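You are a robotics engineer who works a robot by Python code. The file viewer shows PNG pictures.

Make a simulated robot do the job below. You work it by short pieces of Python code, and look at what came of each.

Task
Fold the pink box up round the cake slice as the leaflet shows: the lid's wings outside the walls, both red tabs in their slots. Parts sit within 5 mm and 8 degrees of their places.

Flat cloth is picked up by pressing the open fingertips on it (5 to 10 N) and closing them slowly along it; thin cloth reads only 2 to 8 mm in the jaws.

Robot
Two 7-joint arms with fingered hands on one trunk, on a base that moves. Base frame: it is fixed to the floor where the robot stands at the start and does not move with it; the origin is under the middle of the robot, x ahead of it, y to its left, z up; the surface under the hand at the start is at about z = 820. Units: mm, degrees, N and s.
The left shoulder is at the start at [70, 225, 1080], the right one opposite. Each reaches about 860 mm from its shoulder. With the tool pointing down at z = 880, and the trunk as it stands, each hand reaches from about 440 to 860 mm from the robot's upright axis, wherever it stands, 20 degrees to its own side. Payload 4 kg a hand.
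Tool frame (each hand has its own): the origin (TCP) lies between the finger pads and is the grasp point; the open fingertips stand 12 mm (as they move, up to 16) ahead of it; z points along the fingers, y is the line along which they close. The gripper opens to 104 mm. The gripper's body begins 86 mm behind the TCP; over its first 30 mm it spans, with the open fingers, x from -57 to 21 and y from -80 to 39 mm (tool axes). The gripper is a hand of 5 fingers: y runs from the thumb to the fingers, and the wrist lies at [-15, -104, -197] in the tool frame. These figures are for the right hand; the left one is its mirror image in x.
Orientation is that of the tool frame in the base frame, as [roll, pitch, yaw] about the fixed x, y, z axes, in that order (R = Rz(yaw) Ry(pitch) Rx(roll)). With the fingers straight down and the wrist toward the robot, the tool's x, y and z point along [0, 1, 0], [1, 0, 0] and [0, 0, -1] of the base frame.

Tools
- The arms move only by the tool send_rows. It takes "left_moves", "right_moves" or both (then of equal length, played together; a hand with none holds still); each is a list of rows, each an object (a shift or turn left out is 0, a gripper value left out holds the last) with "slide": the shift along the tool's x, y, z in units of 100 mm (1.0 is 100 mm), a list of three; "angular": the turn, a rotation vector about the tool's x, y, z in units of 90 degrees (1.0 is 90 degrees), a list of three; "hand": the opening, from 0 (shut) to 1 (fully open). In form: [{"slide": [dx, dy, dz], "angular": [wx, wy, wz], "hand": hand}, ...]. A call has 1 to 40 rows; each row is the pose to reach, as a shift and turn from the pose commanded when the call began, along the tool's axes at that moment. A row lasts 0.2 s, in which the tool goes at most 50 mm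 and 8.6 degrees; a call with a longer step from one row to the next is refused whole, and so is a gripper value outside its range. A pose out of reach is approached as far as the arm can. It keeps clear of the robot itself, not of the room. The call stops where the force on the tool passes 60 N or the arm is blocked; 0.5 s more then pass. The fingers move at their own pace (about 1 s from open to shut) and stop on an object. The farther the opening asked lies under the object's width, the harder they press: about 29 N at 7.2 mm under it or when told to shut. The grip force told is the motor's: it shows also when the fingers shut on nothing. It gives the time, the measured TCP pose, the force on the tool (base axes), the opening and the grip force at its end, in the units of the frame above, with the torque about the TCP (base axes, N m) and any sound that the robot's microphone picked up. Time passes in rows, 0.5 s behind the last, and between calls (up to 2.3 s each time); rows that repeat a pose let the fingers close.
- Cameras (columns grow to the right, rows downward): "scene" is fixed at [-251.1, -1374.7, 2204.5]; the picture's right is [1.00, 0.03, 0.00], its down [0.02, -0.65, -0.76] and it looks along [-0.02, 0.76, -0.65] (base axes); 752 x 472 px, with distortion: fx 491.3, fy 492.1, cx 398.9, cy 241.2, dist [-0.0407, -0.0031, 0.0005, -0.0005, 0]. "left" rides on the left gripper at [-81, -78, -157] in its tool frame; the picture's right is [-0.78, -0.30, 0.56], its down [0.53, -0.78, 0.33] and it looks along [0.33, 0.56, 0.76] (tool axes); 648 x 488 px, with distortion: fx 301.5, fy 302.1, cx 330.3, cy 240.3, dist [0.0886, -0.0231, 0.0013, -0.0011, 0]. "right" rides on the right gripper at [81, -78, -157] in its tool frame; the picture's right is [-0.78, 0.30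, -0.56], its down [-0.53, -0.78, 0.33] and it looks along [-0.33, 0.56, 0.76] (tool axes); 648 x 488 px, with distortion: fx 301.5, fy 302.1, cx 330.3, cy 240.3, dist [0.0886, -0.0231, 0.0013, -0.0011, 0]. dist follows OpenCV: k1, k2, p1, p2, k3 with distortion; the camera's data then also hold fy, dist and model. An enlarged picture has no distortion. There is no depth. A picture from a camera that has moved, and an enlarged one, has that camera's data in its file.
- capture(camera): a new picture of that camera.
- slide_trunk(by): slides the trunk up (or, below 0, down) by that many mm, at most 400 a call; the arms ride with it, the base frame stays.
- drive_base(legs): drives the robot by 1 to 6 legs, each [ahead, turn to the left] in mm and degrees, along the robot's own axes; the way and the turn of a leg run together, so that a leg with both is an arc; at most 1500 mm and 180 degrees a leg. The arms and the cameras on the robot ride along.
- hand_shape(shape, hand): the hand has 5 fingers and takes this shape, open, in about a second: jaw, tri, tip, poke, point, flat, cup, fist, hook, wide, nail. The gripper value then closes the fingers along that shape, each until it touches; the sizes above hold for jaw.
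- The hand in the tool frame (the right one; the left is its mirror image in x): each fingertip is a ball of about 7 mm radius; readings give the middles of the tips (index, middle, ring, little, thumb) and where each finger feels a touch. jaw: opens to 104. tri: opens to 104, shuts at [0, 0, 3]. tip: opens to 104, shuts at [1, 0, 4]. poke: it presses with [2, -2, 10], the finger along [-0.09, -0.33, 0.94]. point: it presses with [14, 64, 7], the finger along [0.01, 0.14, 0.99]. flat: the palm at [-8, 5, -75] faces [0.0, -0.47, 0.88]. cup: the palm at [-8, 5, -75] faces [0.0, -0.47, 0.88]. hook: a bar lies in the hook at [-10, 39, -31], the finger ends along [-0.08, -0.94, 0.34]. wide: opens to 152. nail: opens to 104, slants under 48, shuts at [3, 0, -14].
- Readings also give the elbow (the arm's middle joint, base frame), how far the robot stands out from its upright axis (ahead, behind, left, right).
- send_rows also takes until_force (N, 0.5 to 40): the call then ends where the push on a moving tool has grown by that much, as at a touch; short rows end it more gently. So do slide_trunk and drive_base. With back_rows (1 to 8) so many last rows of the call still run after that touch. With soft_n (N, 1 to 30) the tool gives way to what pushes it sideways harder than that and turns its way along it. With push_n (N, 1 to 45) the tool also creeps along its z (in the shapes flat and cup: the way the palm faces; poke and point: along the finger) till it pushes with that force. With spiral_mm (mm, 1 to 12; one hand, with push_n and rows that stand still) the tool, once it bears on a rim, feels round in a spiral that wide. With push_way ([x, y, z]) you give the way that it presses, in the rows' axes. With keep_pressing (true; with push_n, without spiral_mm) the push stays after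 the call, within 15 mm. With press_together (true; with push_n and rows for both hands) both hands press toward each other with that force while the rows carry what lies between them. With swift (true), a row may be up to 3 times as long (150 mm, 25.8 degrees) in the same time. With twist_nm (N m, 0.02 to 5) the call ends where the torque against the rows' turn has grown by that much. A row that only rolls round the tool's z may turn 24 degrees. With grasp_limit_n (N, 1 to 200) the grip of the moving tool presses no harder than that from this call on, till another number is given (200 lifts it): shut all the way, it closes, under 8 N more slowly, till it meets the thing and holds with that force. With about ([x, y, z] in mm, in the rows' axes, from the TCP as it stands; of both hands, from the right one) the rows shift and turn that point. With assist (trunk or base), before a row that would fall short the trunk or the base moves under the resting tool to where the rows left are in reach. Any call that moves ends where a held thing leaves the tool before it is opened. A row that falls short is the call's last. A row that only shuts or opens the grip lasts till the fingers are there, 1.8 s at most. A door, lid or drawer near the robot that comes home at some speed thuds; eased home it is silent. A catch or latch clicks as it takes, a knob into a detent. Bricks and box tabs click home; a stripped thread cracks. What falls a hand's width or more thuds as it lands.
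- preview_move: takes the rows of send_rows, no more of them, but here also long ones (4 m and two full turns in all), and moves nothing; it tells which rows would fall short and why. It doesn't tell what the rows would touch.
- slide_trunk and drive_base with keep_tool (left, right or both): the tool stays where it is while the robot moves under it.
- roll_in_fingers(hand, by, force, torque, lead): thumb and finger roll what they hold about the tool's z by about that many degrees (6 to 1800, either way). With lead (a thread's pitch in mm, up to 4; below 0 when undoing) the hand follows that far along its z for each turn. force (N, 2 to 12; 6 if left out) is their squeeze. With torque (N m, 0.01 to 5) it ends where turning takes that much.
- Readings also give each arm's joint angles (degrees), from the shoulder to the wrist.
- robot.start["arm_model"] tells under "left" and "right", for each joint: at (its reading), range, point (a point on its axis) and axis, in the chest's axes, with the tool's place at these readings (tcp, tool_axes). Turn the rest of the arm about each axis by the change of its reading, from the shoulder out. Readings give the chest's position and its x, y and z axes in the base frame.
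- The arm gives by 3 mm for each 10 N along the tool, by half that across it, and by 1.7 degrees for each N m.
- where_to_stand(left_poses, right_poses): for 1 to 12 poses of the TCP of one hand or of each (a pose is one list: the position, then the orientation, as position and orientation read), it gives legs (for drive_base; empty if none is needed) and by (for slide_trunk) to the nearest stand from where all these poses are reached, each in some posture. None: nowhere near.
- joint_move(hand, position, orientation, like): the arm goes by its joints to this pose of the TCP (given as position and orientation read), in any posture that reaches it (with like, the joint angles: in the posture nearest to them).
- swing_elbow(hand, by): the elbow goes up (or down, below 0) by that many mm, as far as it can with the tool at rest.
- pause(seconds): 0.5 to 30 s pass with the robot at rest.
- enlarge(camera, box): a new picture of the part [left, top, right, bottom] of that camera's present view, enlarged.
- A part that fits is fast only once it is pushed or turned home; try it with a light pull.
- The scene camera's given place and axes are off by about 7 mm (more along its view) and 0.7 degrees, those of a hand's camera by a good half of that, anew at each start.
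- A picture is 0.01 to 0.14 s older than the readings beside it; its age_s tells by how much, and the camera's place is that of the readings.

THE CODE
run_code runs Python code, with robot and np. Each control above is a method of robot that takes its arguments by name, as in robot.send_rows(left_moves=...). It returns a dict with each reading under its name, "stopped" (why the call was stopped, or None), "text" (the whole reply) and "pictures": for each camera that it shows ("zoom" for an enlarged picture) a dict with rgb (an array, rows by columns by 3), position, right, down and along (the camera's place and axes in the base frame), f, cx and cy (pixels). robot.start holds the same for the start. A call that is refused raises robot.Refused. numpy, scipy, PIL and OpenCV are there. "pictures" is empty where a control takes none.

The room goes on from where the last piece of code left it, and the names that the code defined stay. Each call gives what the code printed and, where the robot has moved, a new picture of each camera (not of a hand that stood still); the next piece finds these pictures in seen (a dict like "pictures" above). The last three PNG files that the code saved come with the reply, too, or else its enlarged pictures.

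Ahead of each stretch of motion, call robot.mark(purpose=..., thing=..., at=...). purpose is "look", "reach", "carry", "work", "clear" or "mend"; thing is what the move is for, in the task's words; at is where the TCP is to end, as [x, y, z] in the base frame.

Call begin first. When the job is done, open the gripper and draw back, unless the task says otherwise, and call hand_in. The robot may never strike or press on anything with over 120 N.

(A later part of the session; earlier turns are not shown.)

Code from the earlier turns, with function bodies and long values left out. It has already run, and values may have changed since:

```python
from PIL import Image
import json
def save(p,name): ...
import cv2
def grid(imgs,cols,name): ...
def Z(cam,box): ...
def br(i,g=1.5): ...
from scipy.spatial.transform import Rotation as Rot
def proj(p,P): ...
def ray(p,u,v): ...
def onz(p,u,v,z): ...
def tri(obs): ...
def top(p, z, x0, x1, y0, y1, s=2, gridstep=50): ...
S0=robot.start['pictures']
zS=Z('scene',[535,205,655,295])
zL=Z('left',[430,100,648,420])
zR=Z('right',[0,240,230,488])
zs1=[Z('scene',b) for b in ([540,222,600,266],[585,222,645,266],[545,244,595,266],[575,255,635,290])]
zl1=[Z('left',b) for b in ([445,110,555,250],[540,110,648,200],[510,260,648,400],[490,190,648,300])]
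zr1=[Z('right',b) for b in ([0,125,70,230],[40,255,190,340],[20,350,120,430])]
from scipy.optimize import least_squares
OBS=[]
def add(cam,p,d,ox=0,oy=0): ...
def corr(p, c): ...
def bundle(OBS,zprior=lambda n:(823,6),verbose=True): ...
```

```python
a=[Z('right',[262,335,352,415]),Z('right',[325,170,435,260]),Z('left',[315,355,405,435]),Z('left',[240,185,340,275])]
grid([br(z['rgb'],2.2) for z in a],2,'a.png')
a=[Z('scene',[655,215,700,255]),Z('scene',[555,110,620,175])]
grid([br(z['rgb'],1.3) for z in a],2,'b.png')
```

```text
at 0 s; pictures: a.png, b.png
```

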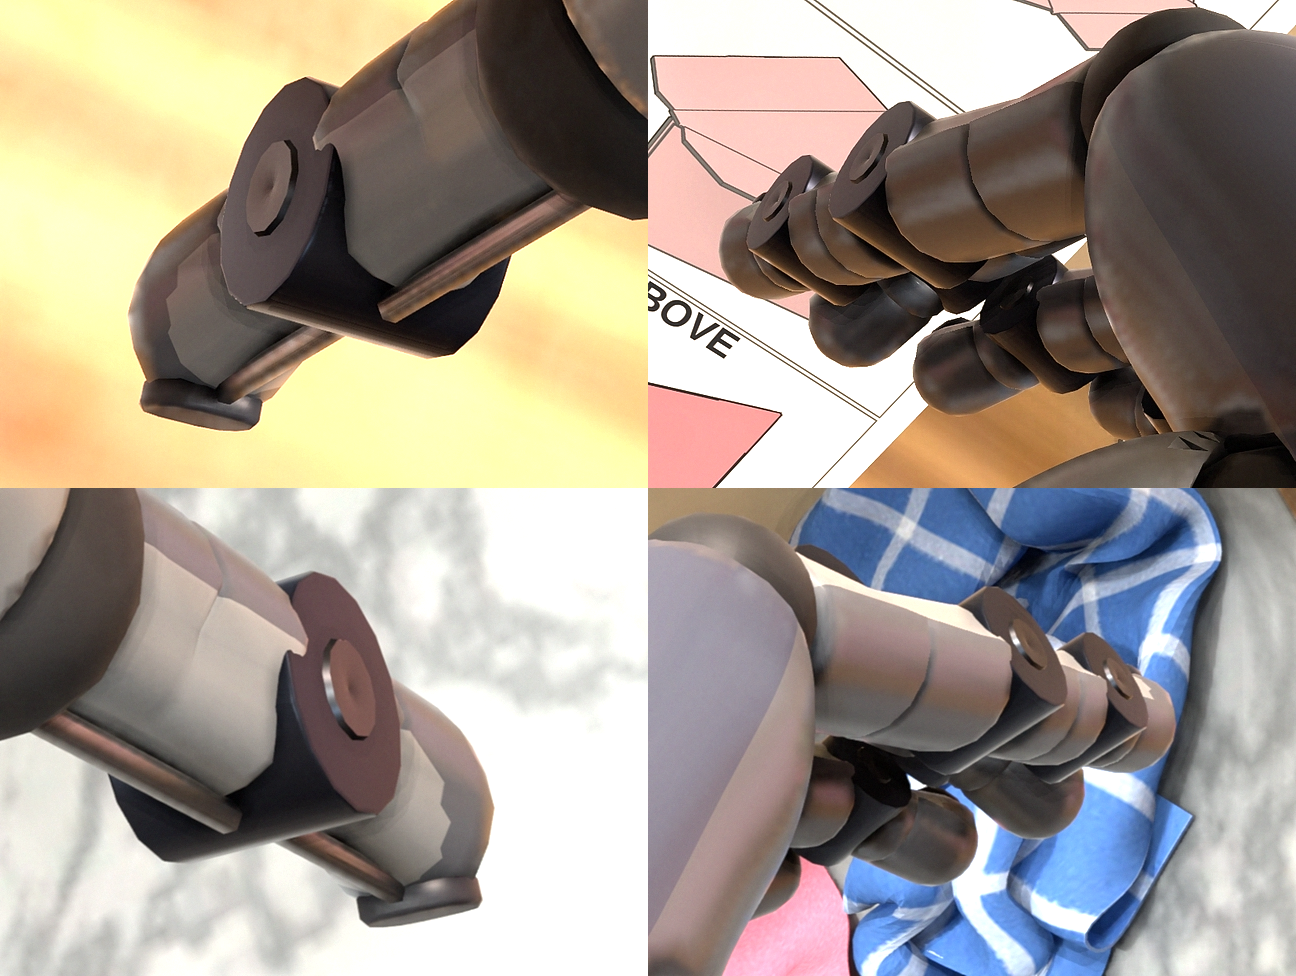

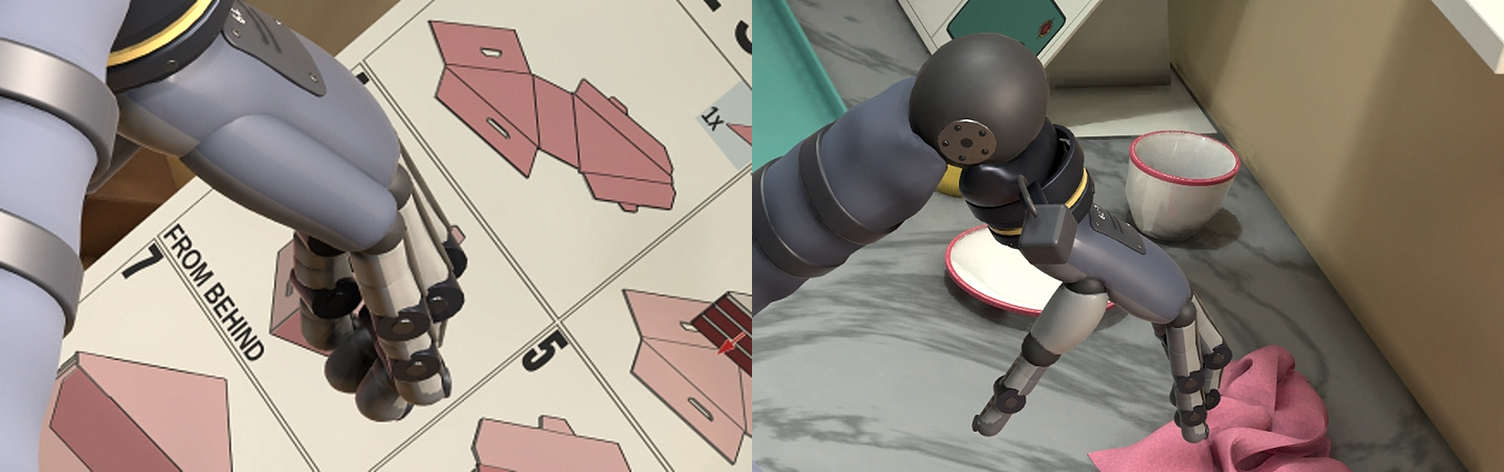

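```python
OBS=[o for o in OBS if not (o[1]=='scene' and o[0] in('LS1','LS2'))]
add('right',zr1[1],dict(cBL=(762,152),cBR=(1166,255)),648)
add('right',zr1[2],dict(cTL=(220,863),cTR=(257,866)),0,488)
add('scene',zs1[3],dict(cBL=(1313,565),cTL=(1059,695),cTR=(1065,702)),752,472)
def zp(n):
    if n[0]=='c': return (868,30)
    return (822.5,3)
C,P=bundle(OBS,zp,False)
for c in C: print(c,C[c].round(2))
for n in P:
    if n[0]=='c': print(n,P[n].round(1))
q=corr(zr1[1],C['right']); zc=P['cBL'][2]; P['cBR']=onz(q,1166-648,255,zc); print(P['cBR'])
cb=(P['cBL']+P['cBR'])/2; ct=(P['cTL']+P['cTR'])/2
print('cake len',np.linalg.norm((cb-ct)[:2]),'wid',np.linalg.norm(P['cBL']-P['cBR']),'ang',np.degrees(np.arctan2(*(cb-ct)[1::-1])),'tipw',np.linalg.norm(P['cTL']-P['cTR']))
ap=(P['apexL']+P['apexR'])/2; tp=(P['TipL']+P['TipR'])/2
ang=np.arctan2(*(tp-ap)[1::-1]); O=(P['FbL']+P['FbR'])/2
print('blank',O,np.degrees(ang))
U=np.array([np.cos(ang),np.sin(ang),0]); V=np.array([-np.sin(ang),np.cos(ang),0])
for n in sorted(P):
    if n[0]!='c': print(n,round((P[n]-O)@U,1),round((P[n]-O)@V,1),round(P[n][2],1))
z2=Z('right',[245,50,345,130]); z3=Z('right',[335,105,435,185])
grid([br(z2['rgb']),br(z3['rgb'])],2,'a.png')
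im=Image.open('a.png'); im.resize((im.width*3//2,im.height*3//2),Image.LANCZOS).save('a.png')
```

```text
scene [-0.84  0.55  5.58 -0.28 -0.23  0.4 ]
left [-1.76 -2.65 -3.09  0.2  -0.2  -0.24]
right [-0.78  1.26 -1.36 -0.07 -0.14 -0.2 ]
cBL [569.1  56.9 869.4]
cBR [587.  -22.8 868. ]
cTL [471.3  -4.4 869.3]
cTR [472.3  -8.6 870.1]
[586.73464462 -22.78571514 869.40810687]
cake len 108.74345064741905 wid 81.62712336618844 ang 12.514553005482806 tipw 4.334373194903406
blank [478.92857306 209.54615329 822.49999904] 5.1040259230792815
FbL 0.6 54.7 822.5
FbR -0.6 -54.7 822.5
LGbh 65.3 56.0 822.3
LGbo 81.1 86.1 822.5
LGch 204.5 16.5 822.5
LGfo 195.0 43.3 822.3
LS1 -48.0 66.0 822.5
LS2 -46.5 61.8 822.5
LS3 -49.8 55.9 822.5
LS4 -72.4 47.5 822.5
LS5 -78.6 50.6 822.5
LS6 -80.1 54.3 822.1
LT1 115.5 73.8 822.5
LT2 123.5 81.2 821.6
LT3 142.2 73.6 822.8
LT4 143.6 64.3 822.5
LWbh -1.9 54.4 822.3
LWbo -22.1 108.4 822.4
LWfo -160.5 56.8 822.5
LidL 60.9 57.0 821.9
LidR 60.8 -57.0 822.3
RGbh 64.9 -55.9 822.1
RGbo 80.0 -85.8 822.4
RGch 203.8 -17.9 822.8
RGfh 199.3 -7.2 822.5
RGfo 194.4 -44.4 822.7
RS1 -49.0 -64.6 822.5
RS6 -81.0 -53.3 822.5
RT1 115.0 -73.4 822.9
RT2 123.0 -81.1 822.3
RT3 141.6 -74.2 822.3
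RT4 143.0 -63.5 822.3
RWbh -2.9 -53.3 822.5
RWbo -23.6 -108.0 822.5
RWfo -160.7 -56.5 822.5
TipL 201.4 4.8 822.5
TipR 201.5 -6.1 822.5
apexL -139.9 1.1 822.5
apexR -140.5 -2.4 822.5
at 0 s; pictures: a.png
```

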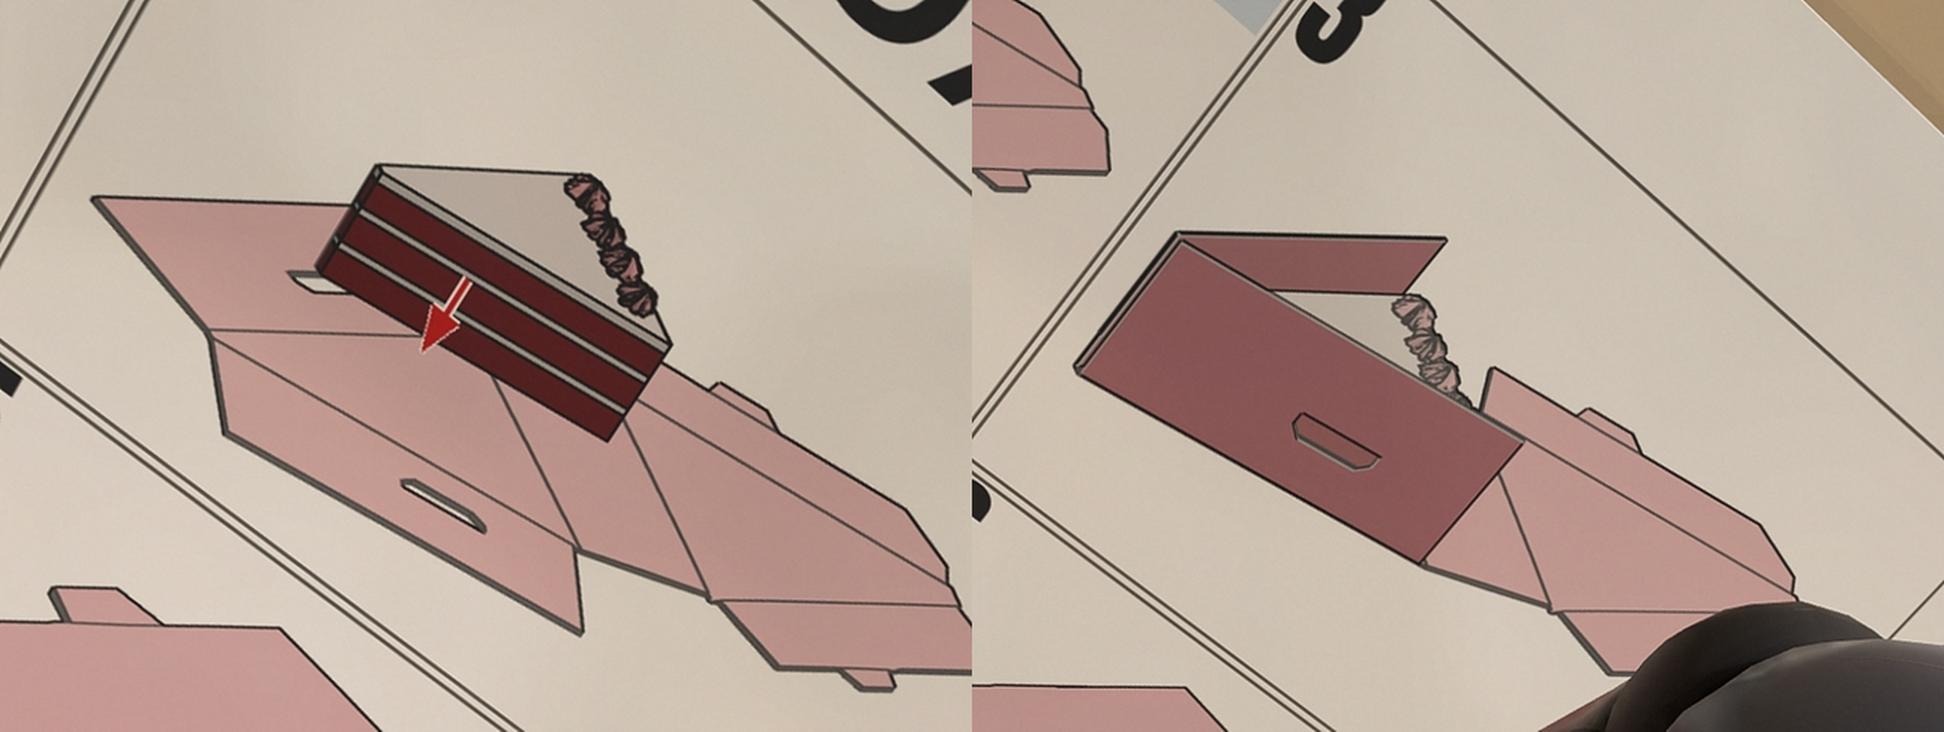

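```python
src=np.array([(-160.6,56.6),(-140.2,0),(-160.6,-56.6),(-23,-108.2),(0,-54.7),(60.9,-57),(80.5,-86),(201.4,5.5),(201.4,-5.5),(194.7,43.8)])
dst=np.array([(95,198),(210,333),(227,431),(583,630),(580,547),(712,598),(779,667),(946,584),(958,604),(906,509)],float)
H,_=cv2.findHomography(dst,src)
hp=lambda p:cv2.perspectiveTransform(np.array(p,float).reshape(-1,1,2),H).reshape(-1,2)
print((hp(dst)-src).round(1).tolist())
for a,b,v in (((380,174),(319,270),-2.2),((671,345),(609,441),-40.8)):
    A,B=hp([a,b]); t=(v-A[1])/(B[1]-A[1]); print(A+t*(B-A),t, (B-A))
# ---- kinematics
AM=robot.start['arm_model']
def fk(hand,q,full=False):
    m=AM[hand]; R=np.eye(3); t=np.zeros(3); pts=[]; axs=[]
    for i in range(7):
        a=np.array(m['axis'][i]); a=a/np.linalg.norm(a); p=np.array(m['point'][i])
        pts.append(R@p+t); axs.append(R@a)
        Ri=Rot.from_rotvec(a*np.radians(q[i]-m['at'][i])).as_matrix()
        t=R@(p-Ri@p)+t; R=R@Ri
    T=np.array(m['tool_axes']).T
    pos=R@np.array(m['tcp'])+t; Rt=R@T
    return (pos,Rt,np.array(pts),np.array(axs)) if full else (pos,Rt)
def ik(hand,pos,R,q0,chest=None,w=0.02):
    if chest is None: chest=np.array(LAST['chest position'])
    rg=np.array(AM[hand]['range']); q0=np.clip(np.array(q0,float),rg[:,0]+1.01,rg[:,1]-1.01)
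    def f(q):
        p,Rt=fk(hand,q); return np.r_[p+chest-pos, 200*Rot.from_matrix(Rt@R.T).as_rotvec(), w*(q-q0)]
    s=least_squares(f,q0,bounds=(rg[:,0]+1,rg[:,1]-1))
    return s.x,float(np.linalg.norm(s.fun[:6]))
LAST=robot.start
def pose(hand,r=None):
    r=r or LAST
    return np.array(r[hand+'_position'],float),Rot.from_euler('xyz',r[hand+'_orientation'],degrees=True).as_matrix()
def eul(R): return Rot.from_matrix(R).as_euler('xyz',degrees=True)
def RZ(a): return Rot.from_euler('z',a,degrees=True).as_matrix()
def RX(a): return Rot.from_euler('x',a,degrees=True).as_matrix()
def RY(a): return Rot.from_euler('y',a,degrees=True).as_matrix()
def Rdown(yaw,tilt=0,side=0):
    # tool y points along heading yaw; tilt>0 leans the tool's z toward the thumb's side (-y); side turns about tool y
    R0=np.array([[0,1,0],[1,0,0],[0,0,-1.]]).T
    return RZ(yaw)@R0@RX(tilt)@RY(side)
print(Rdown(0,30)[:,2])
for h in('left','right'): print(fk(h,LAST[h+'_joint angles'])[0]+LAST['chest position'],LAST[h+'_position'])
q,e=ik('right',np.array([540,10,850.]),Rdown(102.5),LAST['right_joint angles']); print(q.round(),e)
q,e=ik('right',np.array([430,205,850.]),Rdown(95),q); print(q.round(),e)
```

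```text
[[0.0, -0.6], [-0.0, 0.2], [-0.4, -0.1], [0.5, 0.7], [0.1, 1.3], [0.0, -0.1], [-0.1, -1.8], [-1.6, -0.3], [0.4, 0.4], [1.0, 0.2]]
[-117.97205278   -2.2       ] 1.9243901423873073 [-58.69972764 -68.5000105 ]
[ -4.46243163 -40.8       ] 1.848283281119255 [-59.72035498 -72.11567453]
[-0.5        0.        -0.8660254]
[ 460.4473899   401.06224871 1075.64674645] [459.5, 401.7, 1074.9]
[ 582.61076048 -100.0340455  1097.23904877] [583.1, -100.0, 1097.3]
[ 117.    9. -146.   81. -163.  -41. -105.] 31.287892205620242
[ 126.  -21. -141.   83. -153.  -25.  -82.] 0.007001307237733811
at 0 s; pictures: none, as the robot has not moved
```

```python
rng=np.random.default_rng(0)
def ikall(hand,pos,R,chest=None,n=25):
    if chest is None: chest=np.array(LAST['chest position'])
    rg=np.array(AM[hand]['range']); mid=rg.mean(1); half=(rg[:,1]-rg[:,0])/2
    out=[]
    for k in range(n):
        q0=mid+half*rng.uniform(-.8,.8,7)
        def f(q):
            p,Rt=fk(hand,q); return np.r_[p+chest-pos, 200*Rot.from_matrix(Rt@R.T).as_rotvec(), 2*((q-mid)/half)**3]
        s=least_squares(f,q0,bounds=(rg[:,0]+1,rg[:,1]-1),max_nfev=60)
        if np.linalg.norm(s.fun[:6])<1.5 and not any(np.abs(s.x-o).max()<15 for o in out): out.append(s.x)
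    return out
import time
t=time.time()
for dz in (0,150):
    ch=np.array([0.6,-0.4,1080+dz])
    for nm,h,p,R in (('grasp','right',[540,10,850],Rdown(102.5)),('place','right',[433,205,845],Rdown(95))):
        for q in ikall(h,np.array(p,float),R,ch,12): print(dz,nm,q.round(),(fk(h,q,True)[2][3]+ch).round())
print(time.time()-t)
def rows_to(hand,poses,start=None,grip=None,about=None):
    p0,R0=start if start is not None else pose(hand)
    rows=[]
    for i,(p,R) in enumerate(poses):
        r={'slide':(R0.T@(np.array(p)-p0)/100).tolist(),'angular':(Rot.from_matrix(R0.T@R).as_rotvec(degrees=True)/90).tolist()}
        if grip is not None:
            g=grip[i] if hasattr(grip,'__len__') else grip
            if g is not None: r['hand']=float(g)
        rows.append(r)
    return rows
r=robot.preview_move(right_moves=rows_to('right',[([540,10,930],Rdown(102.5)),([540,10,850],Rdown(102.5)),([540,10,900],Rdown(102.5)),([433,205,900],Rdown(95)),([433,205,845],Rdown(95))]))
print(r['text'])
```

```text
0 grasp [ 89.  22. -94.  77. -60.  62. 124.] [ 384. -331. 1071.]
0 grasp [ 76.  21. -73.  77. 102. -74. -51.] [ 378. -323. 1007.]
0 place [ 78.  -1. -82.  82.  86. -60. -15.] [ 393. -200. 1014.]
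0 place [ 106.   -5. -116.   82.  -51.   31.  152.] [ 387. -176. 1161.]
150 grasp [ 67.  18. -85.  67. -75.  60. 115.] [ 367. -308. 1109.]
150 grasp [ 63.  17. -78.  67.  98. -64. -64.] [ 359. -306. 1090.]
150 place [ 58.  -3. -82.  72.  73. -55. -27.] [ 352. -189. 1060.]
150 place [ 101.  -22. -146.   72. -162.  -16.  -87.] [ 370.  -91. 1269.]
150 place [  80.   -6. -113.   72.  -76.   31.  154.] [ 391. -174. 1167.]
150 place [  57.   -3.  -80.   72. -109.   56.  152.] [ 347. -188. 1053.]
11.460700511932373
right hand would fall short: row 1, 2, 3, 4, 5 (row 1: joint 7 at its end (1 is at the shoulder); short by 95.0 mm and 48.0 degrees; another posture of the arm reaches the last pose; with assist the robot looks for a place from which the rows are in reach)
right fingertips at the last pose, as now bent (base frame): [[421.0, 263.0, 842.0], [438.0, 265.0, 841.0], [455.0, 267.0, 845.0], [470.0, 266.0, 864.0], [437.0, 147.0, 843.0]]
at 0 s; pictures: scene
```

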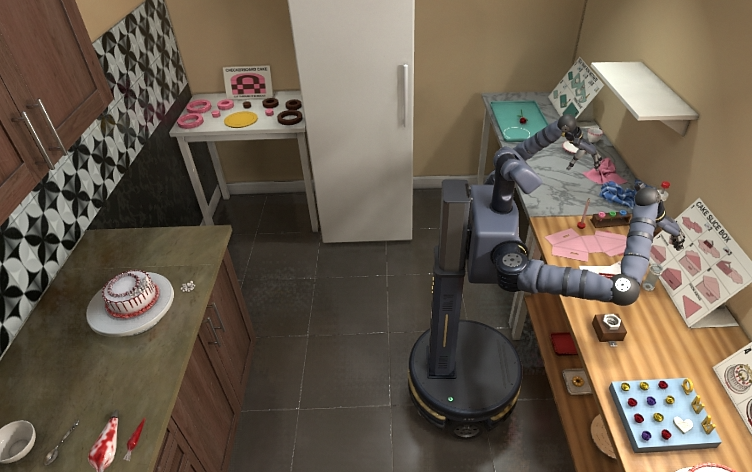

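```python
BO=np.array([478.9,209.5,822.5]); BA=5.1
def B(u,v,h=0): return BO+RZ(BA)@np.array([u,v,h],float)
def ikc(hand,pos,R,q0,ch,hd,wm=2.0):
    Rc=RZ(hd); pos=Rc.T@(np.array(pos,float)-ch); R=Rc.T@R
    rg=np.array(AM[hand]['range']); mid=rg.mean(1); half=(rg[:,1]-rg[:,0])/2
    def f(q):
        p,Rt=fk(hand,q); return np.r_[p-pos, 200*Rot.from_matrix(Rt@R.T).as_rotvec(), wm*((q-mid)/half)**3]
    s=least_squares(f,np.clip(q0,rg[:,0]+2,rg[:,1]-2),bounds=(rg[:,0]+1,rg[:,1]-1),max_nfev=60)
    return s.x,np.linalg.norm(s.fun[:6]),Rc@fk(hand,s.x,True)[2][3]+ch
def mirror(sg,u,v,h,yaw,tilt): return B(u,sg*v,h),Rdown(BA-sg*yaw,tilt)
tests=[('thumbnail',-50,75,25,69,-35),('wallup',-40,20,70,69,-35),('hold',30,20,5,80,10),('wingnail',110,60,25,110,-35),('backup',10,30,60,110,-40),('top',-60,30,80,70,20),('under',-60,50,70,69,-50)]
for nm,ch,hd in (('turn22',np.array([0,0,1200.]),22),('shift',np.array([-10,170,1200.]),5)):
    for hand,sg,q0 in (('right',-1,[63,17,-78,67,98,-64,-64]),('left',1,[63,17,-78,67,98,-64,64])):
        for t in tests:
            p,R=mirror(sg,*t[1:]); q,e,el=ikc(hand,p,R,np.array(q0,float),ch,hd)
            print(nm,hand,t[0],q.round(),round(e,1),el.round())
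```

```text
turn22 right thumbnail [ 15.  45. -49. 117.  38. -18.   2.] 0.0 [ 301. -360.  966.]
turn22 right wallup [ 24.  37. -52. 117.  30. -28.  12.] 0.0 [ 334. -310.  958.]
turn22 right hold [ 61.  22. -76.  83.  66. -62.  -6.] 0.0 [ 446. -179. 1054.]
turn22 right wingnail [ 52.  14. -33.  36. 107. -84. -97.] 0.0 [ 419. -149. 1013.]
turn22 right backup [ 34.  21. -32.  75. 108. -72. -79.] 0.0 [ 365. -211.  952.]
turn22 right top [ 79.  22. -91. 102.  71. -72.  28.] 0.0 [ 474. -166. 1141.]
turn22 right under [ 31.  50. -73. 117. 106.  15. -61.] 0.0 [ 351. -361. 1009.]
turn22 left thumbnail [ 31.  40. -43.  84. 121. -59. -84.] 0.0 [ 40. 478. 985.]
turn22 left wallup [ 32.  36. -42.  93. 111. -56. -70.] 0.0 [ 58. 465. 976.]
turn22 left hold [ 65.  18. -76.  69.  87. -69. -53.] 0.0 [ 218.  422. 1068.]
turn22 left wingnail [  70.    2.  -72.    7.  130.  -97. -121.] 74.4 [ 274.  343. 1094.]
turn22 left backup [  67.    1.  -59.    8.  122. -112. -118.] 6.9 [ 271.  339. 1081.]
turn22 left top [ 77.  30. -87.  99.  84. -72. -19.] 0.0 [ 191.  481. 1136.]
turn22 left under [ 42.  49. -67.  87. -20.  50.  72.] 0.0 [  42.  514. 1034.]
shift right thumbnail [ 10.  44. -33. 109.  99. -37. -63.] 0.0 [ 156. -262.  960.]
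shift right wallup [ 23.  43. -45. 114.  85. -32. -41.] 0.0 [ 207. -251.  972.]
shift right hold [ 61.  25. -76.  85.  75. -64. -25.] 0.0 [ 361. -144. 1055.]
shift right wingnail [  66.    5.  -53.    7.  119.  -97. -116.] 14.5 [ 385.  -33. 1075.]
shift right backup [ 44.  21. -43.  63. 119. -87. -90.] 0.0 [ 314. -136.  985.]
shift right top [ 78.  29. -89. 109.  75. -72.  10.] 0.0 [ 381. -166. 1136.]
shift right under [  1.  35. -22. 111. 111. -40. -77.] 0.1 [ 117. -228.  925.]
shift left thumbnail [ 48.  58. -85. 109. -20.  12.  73.] 0.0 [ 160.  680. 1071.]
shift left wallup [ 31.  46. -57. 114.  85. -24. -37.] 0.0 [ 152.  638. 1000.]
shift left hold [ 61.  24. -76.  85.  75. -64. -25.] 0.0 [ 303.  539. 1055.]
shift left wingnail [  66.    5.  -63.    7.  128.  -96. -116.] 13.9 [ 344.  435. 1075.]
shift left backup [ 44.  21. -43.  63. 118. -86. -89.] 0.0 [257. 525. 983.]
shift left top [ 78.  28. -90. 108.  75. -72.  11.] 0.0 [ 320.  563. 1137.]
shift left under [ 30.  55. -67. 111.  -4.  19.  52.] 0.0 [ 125.  670. 1029.]
at 0 s; pictures: none, as the robot has not moved
```

```python
def show(r,keys=None):
    global LAST
    LAST={**LAST,**{k:v for k,v in r.items() if k not in('pictures','text')}}
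    t=r['text'].split('\n')
    skip=('chest axes','trunk travel','stands out')
    print('\n'.join(l for l in t if not l.startswith(skip) and (keys is None or not l.startswith(keys))))
robot.mark(purpose='reach',thing='cake slice',at=[540,10,850])
r=robot.slide_trunk(by=120); LAST={**LAST,**r}
r=robot.drive_base(legs=[[0,90],[168,0],[0,-85]]); show(r)
```

```text
time: 11.0
left_position: [418.8, 611.5, 1195.7]
left_orientation: [-179.9, -0.1, 95.4]
left_wrist_force: [0.6, 0.9, -0.6]
left_torque: [0.0, 0.02, 0.0]
left_grip_width: 103.5
left_grip_force: 0.0
left_shape: jaw
left_fingertips: [[-6.0, 57.4, 3.2], [11.7, 59.3, 3.5], [27.8, 59.9, -0.3], [42.4, 57.1, -18.9], [0.4, -60.0, 1.9]]
left_joint angles: [61.7, 68.0, -13.9, 111.1, 75.1, -108.2, 26.1]
left_elbow: [138.4, 709.9, 1155.4]
right_position: [587.7, 124.2, 1217.1]
right_orientation: [-179.9, 0.0, 95.4]
right_wrist_force: [0.3, -0.2, -0.4]
right_torque: [-0.04, 0.01, 0.0]
right_grip_width: 104.1
right_grip_force: 0.0
right_shape: jaw
right_fingertips: [[6.5, 58.2, 3.7], [-11.4, 58.6, 3.7], [-28.3, 59.1, -0.1], [-42.5, 55.9, -19.1], [-0.1, -58.9, 1.5]]
right_joint angles: [100.6, 27.3, -65.3, 91.7, -113.4, 101.6, -123.1]
right_elbow: [397.6, -154.6, 1260.5]
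robot x, y, heading: [-2.2, 169.6, 5.7]
chest position: [-0.7, 169.6, 1197.7]
at 11 s; pictures: scene, right, left
```

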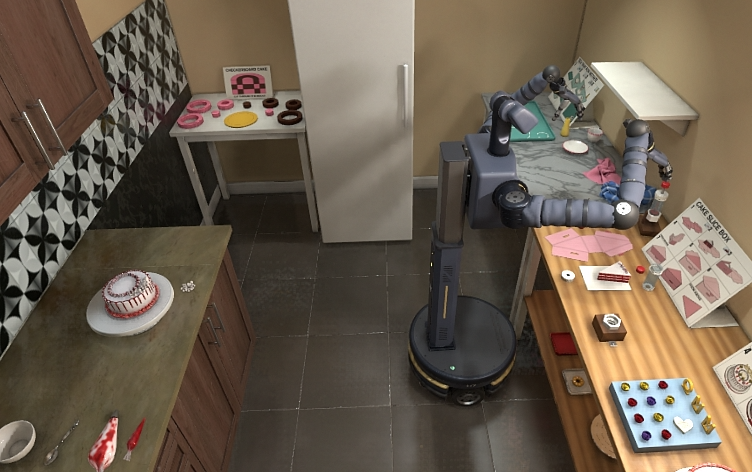

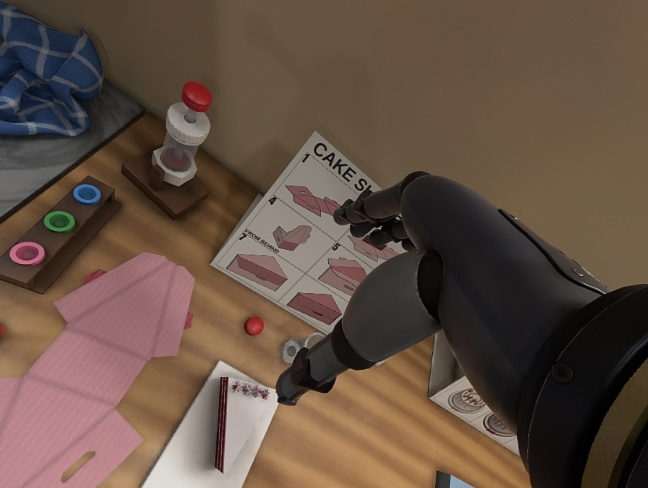

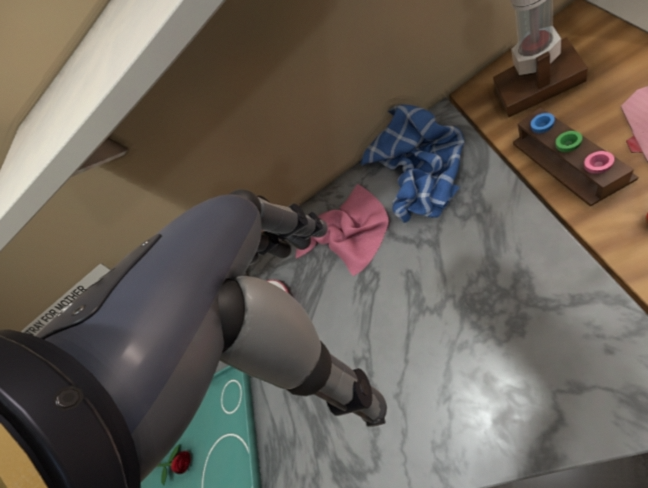

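```python
zs2=[Z('scene',b) for b in ([555,255,640,300],[595,222,655,262],[555,190,640,245],[625,250,675,295])]
grid([z['rgb'] for z in zs2],2,'a.png')
zr2=[Z('right',b) for b in ([50,240,200,365],[0,365,160,488],[170,350,300,488],[190,60,340,200])]
grid([br(z['rgb'],1.3) for z in zr2],2,'b.png')
```

```text
at 11 s; pictures: a.png, b.png
```

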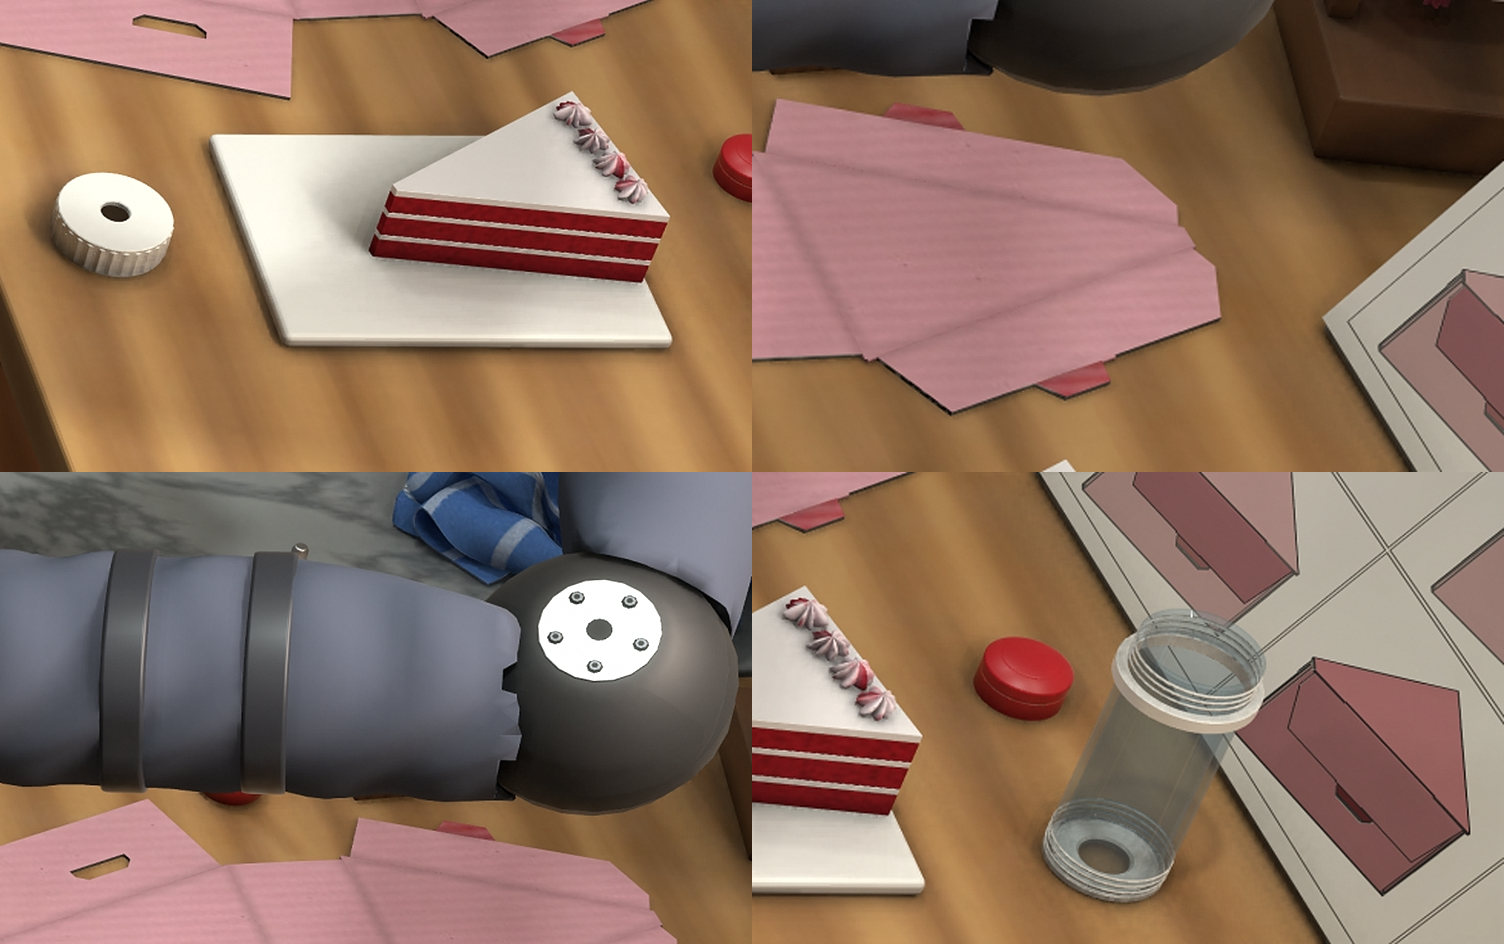

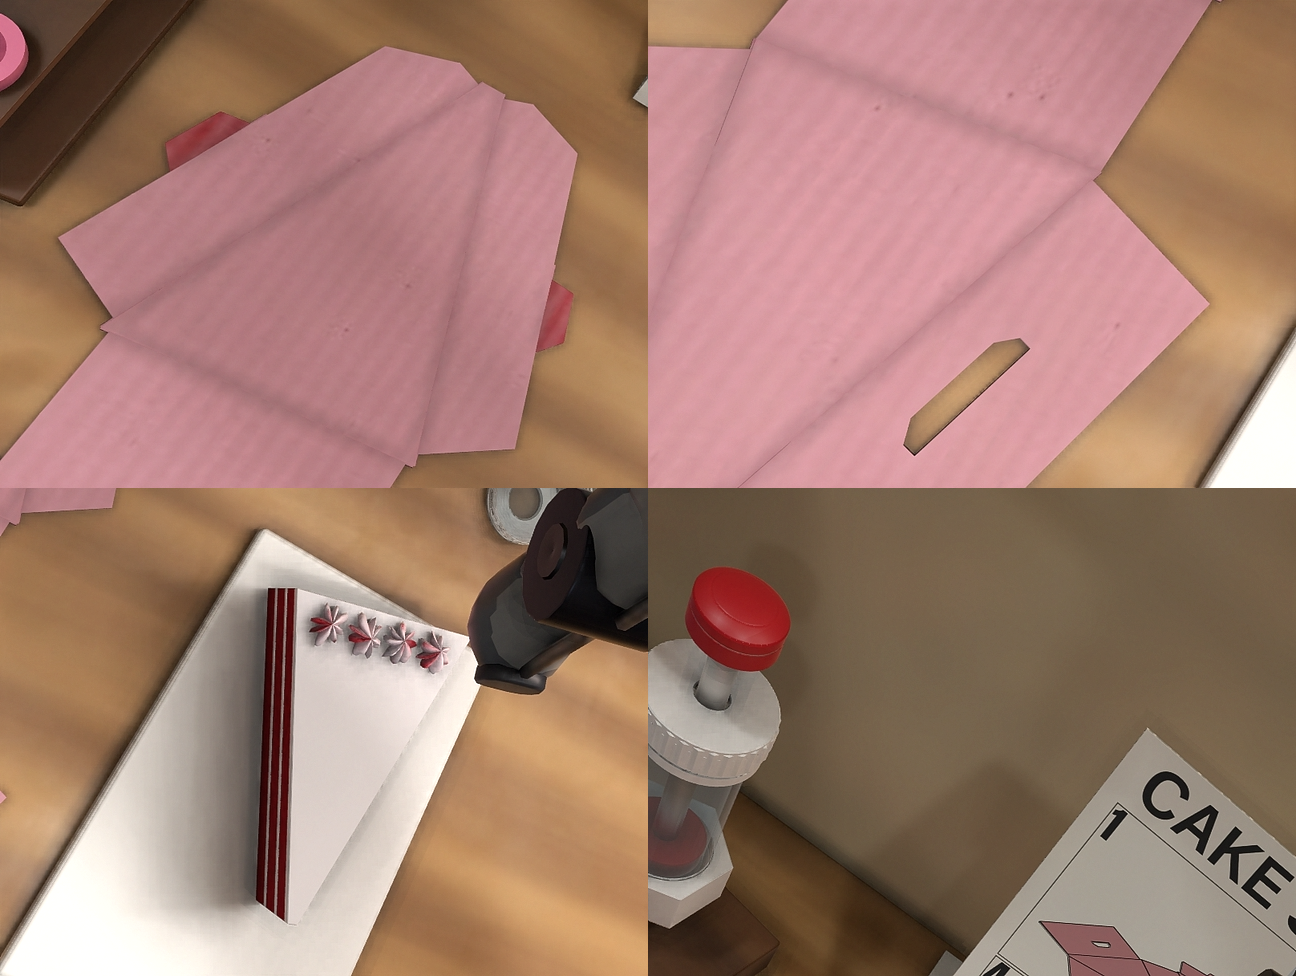

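```python
add('right',zr2[0],dict(LGbo=(59,237),LGfo=(386,46),LGch=(460,62),TipL=(482,82),TipR=(505,95),RGch=(533,103),RGfo=(577,154),RT3=(573,293),RT2=(564,344),RGbo=(516,449),LidR=(414,466),LidL=(100,327),LT2=(165,141),LT3=(219,111)))
add('right',zr2[1],dict(RWbo=(1210,304),RWbh=(1095,181),LWbh=(750,49),RS1=(1030,349),RS6=(914,456)),648)
add('right',zr2[2],dict(cBL=(297,589),cTL=(288,923),dBL=(268,588),dTL=(256,901)),0,488)
add('scene',zs2[0],dict(cBL=(572,91),cBR=(668,214),cTL=(391,184),cTR=(397,190),dBR=(643,282),dTR=(375,256),dTL=(369,250)))
add('scene',zs2[1],dict(LGch=(1177,205),TipL=(1185,229),TipR=(1195,247),RGch=(1215,265),RGfo=(1221,316),RT3=(1110,380)),752)
def zp(n):
    if n[0]=='c': return (868,30)
    if n[0]=='d': return (827,10)
    return (822.5,6)
C,P=bundle(OBS,zp,True)
cb=(P['cBL']+P['cBR'])/2; ct=(P['cTL']+P['cTR'])/2
print('cake',cb,ct,np.linalg.norm((cb-ct)[:2]),'wid',np.linalg.norm(P['cBL']-P['cBR']),'ang',np.degrees(np.arctan2(*(cb-ct)[1::-1])))
print('stick top',tri([(corr(zs2[2],C['scene']),301,549-472),(corr(zL,C['left']),353,233)]))
print('stick base',tri([(corr(zS,C['scene']),302,103),(corr(zL,C['left']),394,286)]))
print('cap',onz(corr(zs2[0],C['scene']),115,211,840))
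print('jar top',tri([(corr(zs2[3],C['scene']),1195-752,655-472),(corr(S0['right'],C['right']),221,239)]))
```

```text
scene [-1.24 -3.81 14.03 -0.34 -0.16  0.6 ]
left [-1.53 -4.45 -1.63  0.06  0.01  0.03]
right [-1.6   1.89 -4.14 -0.16  0.1  -0.32]
FbL [474.1 263.4 822.5] [('l', 0.0)]
FbR [482.2 154.7 822.5] [('s', 0.0)]
LGbh [538.3 270.3 822. ] [('s', 0.2), ('l', 0.2)]
LGbo [551.4 301.4 822.1] [('s', 0.1), ('l', 0.1), ('r', 0.1)]
LGch [679.3 243.  821.9] [('l', 0.2), ('r', 0.1), ('s', 0.1)]
LGfo [667.9 268.6 821.8] [('s', 0.4), ('l', 0.4), ('r', 0.3)]
LS1 [424.9 270.6 822.5] [('l', 0.0)]
LS2 [426.7 266.5 822.5] [('l', 0.0)]
LS3 [423.9 260.4 822.5] [('l', 0.0)]
LS4 [402.1 250.  822.5] [('l', 0.0)]
LS5 [395.7 252.5 822.5] [('l', 0.0)]
LS6 [394.  256.1 822.1] [('s', 0.0), ('l', 0.0)]
LT1 [586.3 292.3 822.5] [('l', 0.0)]
LT2 [594.4 300.3 820.8] [('s', 1.0), ('l', 0.1), ('r', 0.6)]
LT3 [613.  294.5 822.3] [('s', 0.3), ('l', 0.3), ('r', 0.2)]
LT4 [614.9 285.3 822.5] [('l', 0.0)]
LWbh [471.7 262.8 822. ] [('s', 0.1), ('l', 0.2), ('r', 0.2)]
LWbo [447.  314.8 822.2] [('s', 0.1), ('l', 0.1)]
LWfo [314.1 251.9 822.5] [('s', 0.0)]
LidL [533.8 271.1 821.4] [('s', 0.3), ('l', 0.5), ('r', 0.4)]
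LidR [543.2 157.8 822.2] [('s', 0.3), ('l', 0.1), ('r', 0.1)]
RGbh [547.3 159.1 821.9] [('s', 0.7), ('l', 0.5)]
RGbo [564.9 130.6 822.1] [('s', 0.2), ('l', 0.2), ('r', 0.4)]
RGch [681.7 209.2 822.5] [('l', 0.5), ('r', 0.4), ('r', 0.5), ('s', 0.2)]
RGfh [675.9 219.2 822.5] [('l', 0.0)]
RGfo [674.5 181.9 822.4] [('l', 0.1), ('r', 0.2), ('r', 0.5), ('s', 0.1)]
RS1 [435.1 140.8 822.4] [('s', 0.1), ('r', 0.0)]
RS6 [402.5 150.1 821.9] [('s', 0.2), ('r', 0.1)]
RT1 [598.3 146.1 822.5] [('l', 0.1), ('r', 0.1)]
RT2 [606.9 139.1 822. ] [('s', 0.2), ('l', 0.4), ('l', 0.2), ('r', 0.1), ('r', 0.5)]
RT3 [624.9 147.7 821.9] [('l', 0.4), ('l', 0.1), ('r', 0.1), ('r', 0.5), ('s', 0.1)]
RT4 [625.3 158.4 822. ] [('l', 0.1), ('r', 0.1)]
RWbh [480.2 155.8 822.3] [('s', 0.4), ('r', 0.2)]
RWbo [464.3 100.6 821.9] [('s', 0.0), ('r', 0.0)]
RWfo [323.6 139.5 822.5] [('s', 0.0)]
TipL [678.1 230.9 820.8] [('l', 0.1), ('r', 0.5), ('s', 0.4)]
TipR [678.4 220.4 821.5] [('l', 0.3), ('r', 0.2), ('s', 0.2)]
apexL [339.3 198.4 822.5] [('s', 0.0)]
apexR [338.9 194.8 822.5] [('s', 0.0)]
cBL [567.2  56.3 869.7] [('r', 0.1), ('s', 0.2), ('r', 0.1), ('s', 0.1)]
cBR [584.1 -23.4 871.3] [('r', 0.5), ('s', 0.7)]
cTL [469.4  -5.1 870. ] [('r', 0.7), ('s', 0.3), ('r', 0.9), ('s', 0.5)]
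cTR [470.1  -9.3 870.8] [('r', 0.1), ('s', 0.4), ('s', 0.5)]
dBL [567.5  55.9 827. ] [('r', 0.0)]
dBR [586.3 -21.7 827. ] [('s', 0.0)]
dTL [469.4  -5.5 828.7] [('r', 0.3), ('s', 0.4)]
dTR [472.3  -7.6 827. ] [('s', 0.0)]
cake [575.64129746  16.46762577 870.48198846] [469.75027451  -7.17627406 870.41007706] 108.49858404992852 wid 81.48974171021648 ang 12.586833514015462
stick top (array([490.87856395, 326.4591868 , 972.64257343]), [0.6, 0.6])
stick base (array([491.91291551, 326.5562205 , 832.80807619]), [0.1, 0.1])
cap [357.13151344   5.81168602 840.        ]
jar top (array([658.29583066, -37.14316066, 925.29712574]), [1.2, 1.2])
at 11 s; pictures: none, as the robot has not moved
```

```python
BO=np.array([478.1,209.2,822.2]); BA=4.95
def chest():
    return np.array(LAST['chest position'],float), np.degrees(np.arctan2(LAST['chest axes'][0][1],LAST['chest axes'][0][0]))
ch,hd=chest(); print(ch,hd)
def fkw(hand,q):
    ch,hd=chest(); p,R,pts,_=fk(hand,q,True); Rc=RZ(hd); return Rc@p+ch,Rc@R,pts@Rc.T+ch
q0=np.array(LAST['right_joint angles'])
print(fkw('right',q0)[0])
for like in ([63,17,-78,67,98,-64,-64],[67,18,-85,67,-75,60,115]):
    q1,e,el=ikc('right',[538.5,8.2,990],Rdown(102.6),np.array(like,float),ch,hd); print(q1.round(),e,el.round())
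    a=fkw('right',q0)[0]; b=fkw('right',q1)[0]
    for t in np.linspace(0,1,9):
        p,R,pts=fkw('right',q0+t*(q1-q0)); d=np.linalg.norm(np.cross(p-a,(b-a)/np.linalg.norm(b-a)))
        print('  ',p.round(),pts[5].round(),round(d))
```

```text
[-7.0000e-01  1.6960e+02  1.1977e+03] 5.439788816898805
[ 587.87530979  125.45602291 1217.23933042]
[ 75.  51. -70.  88. 113. -81. -63.] 0.007596411299482591 [ 327. -272. 1147.]
   [ 588.  125. 1217.] [ 485.  101. 1415.] 0
   [ 529.  217. 1215.] [ 507.   79. 1389.] 105
   [ 491.  266. 1292.] [ 526.   57. 1363.] 150
   [ 532.  251. 1389.] [ 542.   34. 1335.] 100
   [ 643.  182. 1419.] [ 555.   10. 1306.] 45
   [ 749.   98. 1337.] [ 565.  -14. 1276.] 161
   [ 771.   38. 1179.] [ 572.  -39. 1247.] 203
   [ 685.   15. 1038.] [ 576.  -65. 1217.] 136
   [538.   8. 990.] [ 576.  -90. 1187.] 0
[ 87.  53. -88.  88. -58.  73. 113.] 0.004724741330705588 [ 328. -277. 1188.]
   [ 588.  125. 1217.] [ 485.  101. 1415.] 0
   [ 592.  133. 1189.] [ 506.   82. 1389.] 21
   [ 601.  132. 1165.] [ 525.   62. 1363.] 37
   [ 612.  121. 1139.] [ 541.   40. 1335.] 49
   [ 619.   99. 1109.] [ 554.   16. 1307.] 57
   [ 616.   70. 1074.] [ 565.   -9. 1277.] 59
   [ 600.   42. 1039.] [ 572.  -35. 1247.] 49
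   [ 571.   20. 1009.] [ 576.  -62. 1217.] 28
   [539.   8. 990.] [ 576.  -90. 1187.] 0
at 11 s; pictures: none, as the robot has not moved
```

```python
from scipy.spatial.transform import Slerp
from scipy.interpolate import PchipInterpolator
def nrows(wps,mm=45,deg=8):
    return sum(max(np.linalg.norm(np.array(b[0])-a[0])/mm,np.degrees(Rot.from_matrix(a[1].T@b[1]).magnitude())/deg) for a,b in zip(wps[:-1],wps[1:]))
def path(wps,n=None,mm=45,deg=8,ease=True,smooth=True):
    wps=[(np.array(w[0],float),w[1]) for w in wps]
    seg=[max(1e-3,nrows([a,b],mm,deg)) for a,b in zip(wps[:-1],wps[1:])]; T=np.r_[0,np.cumsum(seg)]
    if n is None: n=max(1,int(np.ceil(T[-1]*(1.3 if ease else 1.0))))
    s=np.arange(1,n+1)/n
    if ease: s=s-0.25*np.sin(2*np.pi*s)/(2*np.pi)*1.0
    s=np.clip(s*T[-1],0,T[-1]); Ps=np.array([w[0] for w in wps])
    pp=PchipInterpolator(T,Ps)(s) if smooth and len(wps)>2 else np.stack([np.interp(s,T,Ps[:,k]) for k in range(3)],1)
    RR=Slerp(T,Rot.from_matrix([w[1] for w in wps]))(s).as_matrix()
    return list(zip(pp,RR))
def ok(poses,start):
    a=[start]+list(poses)
    return all(np.linalg.norm(y[0]-x[0])<49.5 and np.degrees(Rot.from_matrix(x[1].T@y[1]).magnitude())<8.5 for x,y in zip(a[:-1],a[1:]))
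CMD={}
def cur(h): return CMD.get(h) or pose(h)
def plan(L=None,R=None,gl=None,gr=None,mm=45,deg=8,ease=True,smooth=True,hold=0,n=None):
    W={h:[cur(h)]+list(w) for h,w in(('left',L),('right',R)) if w}
    if n is None: n=max(len(path(w,None,mm,deg,ease)) for w in W.values())
    while True:
        Pp={h:path(w,n,mm,deg,ease,smooth) for h,w in W.items()}
        if all(ok(Pp[h],W[h][0]) for h in W): break
        n+=1
    kw={}
    for h,g in(('left',gl),('right',gr)):
        if h in W:
            Pp[h]=Pp[h]+[Pp[h][-1]]*hold
            kw[h+'_moves']=rows_to(h,Pp[h],cur(h),None if g is None else (g/104 if np.isscalar(g) else np.interp(np.linspace(0,1,len(Pp[h])),np.linspace(0,1,len(g)),g)/104))
    return kw,Pp
def go(L=None,R=None,gl=None,gr=None,mm=45,deg=8,ease=True,smooth=True,hold=0,n=None,quiet=False,preview=True,**extra):
    global LAST
    kw,Pp=plan(L,R,gl,gr,mm,deg,ease,smooth,hold,n)
    if preview:
        pv=robot.preview_move(**kw)['text']
        if 'would fall short' in pv: print('NOT MOVED:',pv); raise RuntimeError('short')
    r=robot.send_rows(**kw,**extra); LAST={**LAST,**{k:v for k,v in r.items() if k not in('pictures','text')}}
    for h in Pp:
        if r['stopped'] or any(k in extra for k in('push_n','soft_n')): CMD.pop(h,None)
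        else: CMD[h]=Pp[h][-1]
    if not quiet: brief(r,list(Pp))
    return r
def brief(r,hs=('left','right')):
    other=[h for h in('left','right') if h not in hs]
    skip=('chest','trunk travel','stands out','robot x')+tuple(o+'_' for o in other)+tuple(h+'_'+k for h in hs for k in('elbow','shape'))
    print(' | '.join(l for l in r['text'].split('\n') if not l.startswith(skip)))
robot.mark(purpose='reach',thing='cake slice',at=[538.5,8.2,857])
r=robot.hand_shape(shape='tri',hand='right'); print(r['right_fingertips'])
r=robot.joint_move(hand='right',position=[538.5,8.2,1000],orientation=eul(Rdown(102.6)).tolist(),like=[75,51,-70,88,113,-81,-63]); show(r)
```

```text
[[8.8, 57.7, 3.8], [-9.4, 59.3, 3.8], [-24.8, -7.4, -52.3], [-37.2, -9.1, -56.3], [-0.1, -58.9, 1.5]]
time: 17.4
left_position: [418.6, 611.1, 1195.9]
left_orientation: [-179.9, -0.1, 95.5]
left_wrist_force: [0.0, 0.5, -0.3]
left_torque: [-0.01, 0.02, 0.01]
left_grip_width: 103.5
left_grip_force: 0.0
left_shape: jaw
left_fingertips: [[-6.0, 57.4, 3.2], [11.7, 59.3, 3.5], [27.8, 59.9, -0.3], [42.4, 57.1, -18.9], [0.4, -60.0, 1.9]]
left_joint angles: [61.3, 68.1, -13.8, 111.2, 75.1, -108.0, 26.1]
left_elbow: [137.8, 714.5, 1154.8]
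right_position: [538.5, 9.2, 999.8]
right_orientation: [-180.0, 0.0, -167.4]
right_wrist_force: [0.9, -0.4, 0.3]
right_torque: [-0.01, 0.03, 0.0]
right_grip_width: 102.1
right_grip_force: 0.1
right_shape: tri
right_fingertips: [[8.8, 57.7, 3.8], [-9.4, 59.3, 3.8], [-24.7, -7.0, -55.5], [-35.7, -8.2, -62.0], [0.0, -60.3, 2.8]]
right_joint angles: [75.2, 51.1, -68.6, 88.4, 113.0, -81.6, -62.1]
right_elbow: [330.8, -272.4, 1150.2]
robot x, y, heading: [-2.2, 169.6, 5.8]
chest position: [-2.0, 167.9, 1199.5]
at 17 s; pictures: scene, right
```

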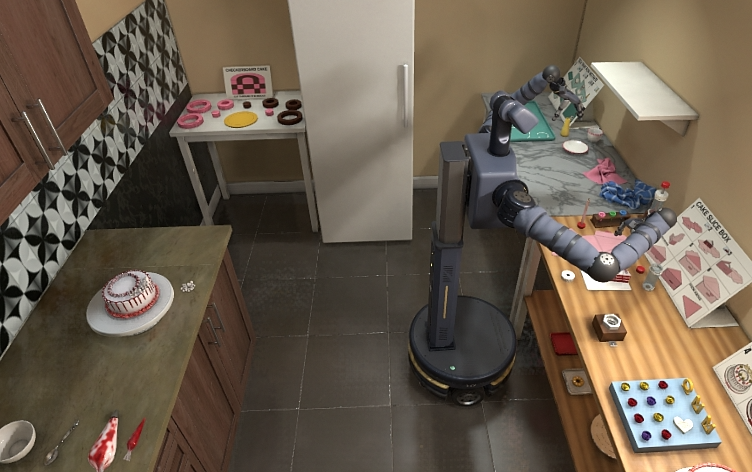

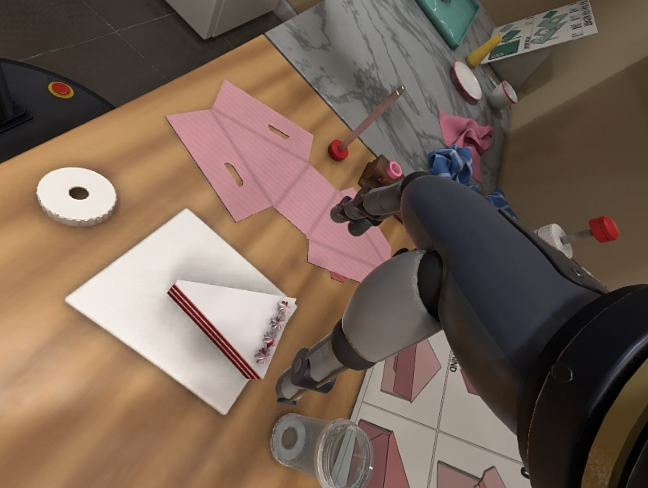

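```python
zr3=[Z('right',b) for b in ([160,265,310,390],[160,70,360,230],[290,170,400,290])]
grid([br(z['rgb'],1.2) for z in zr3],2,'a.png')
```

```text
at 17 s; pictures: a.png
```

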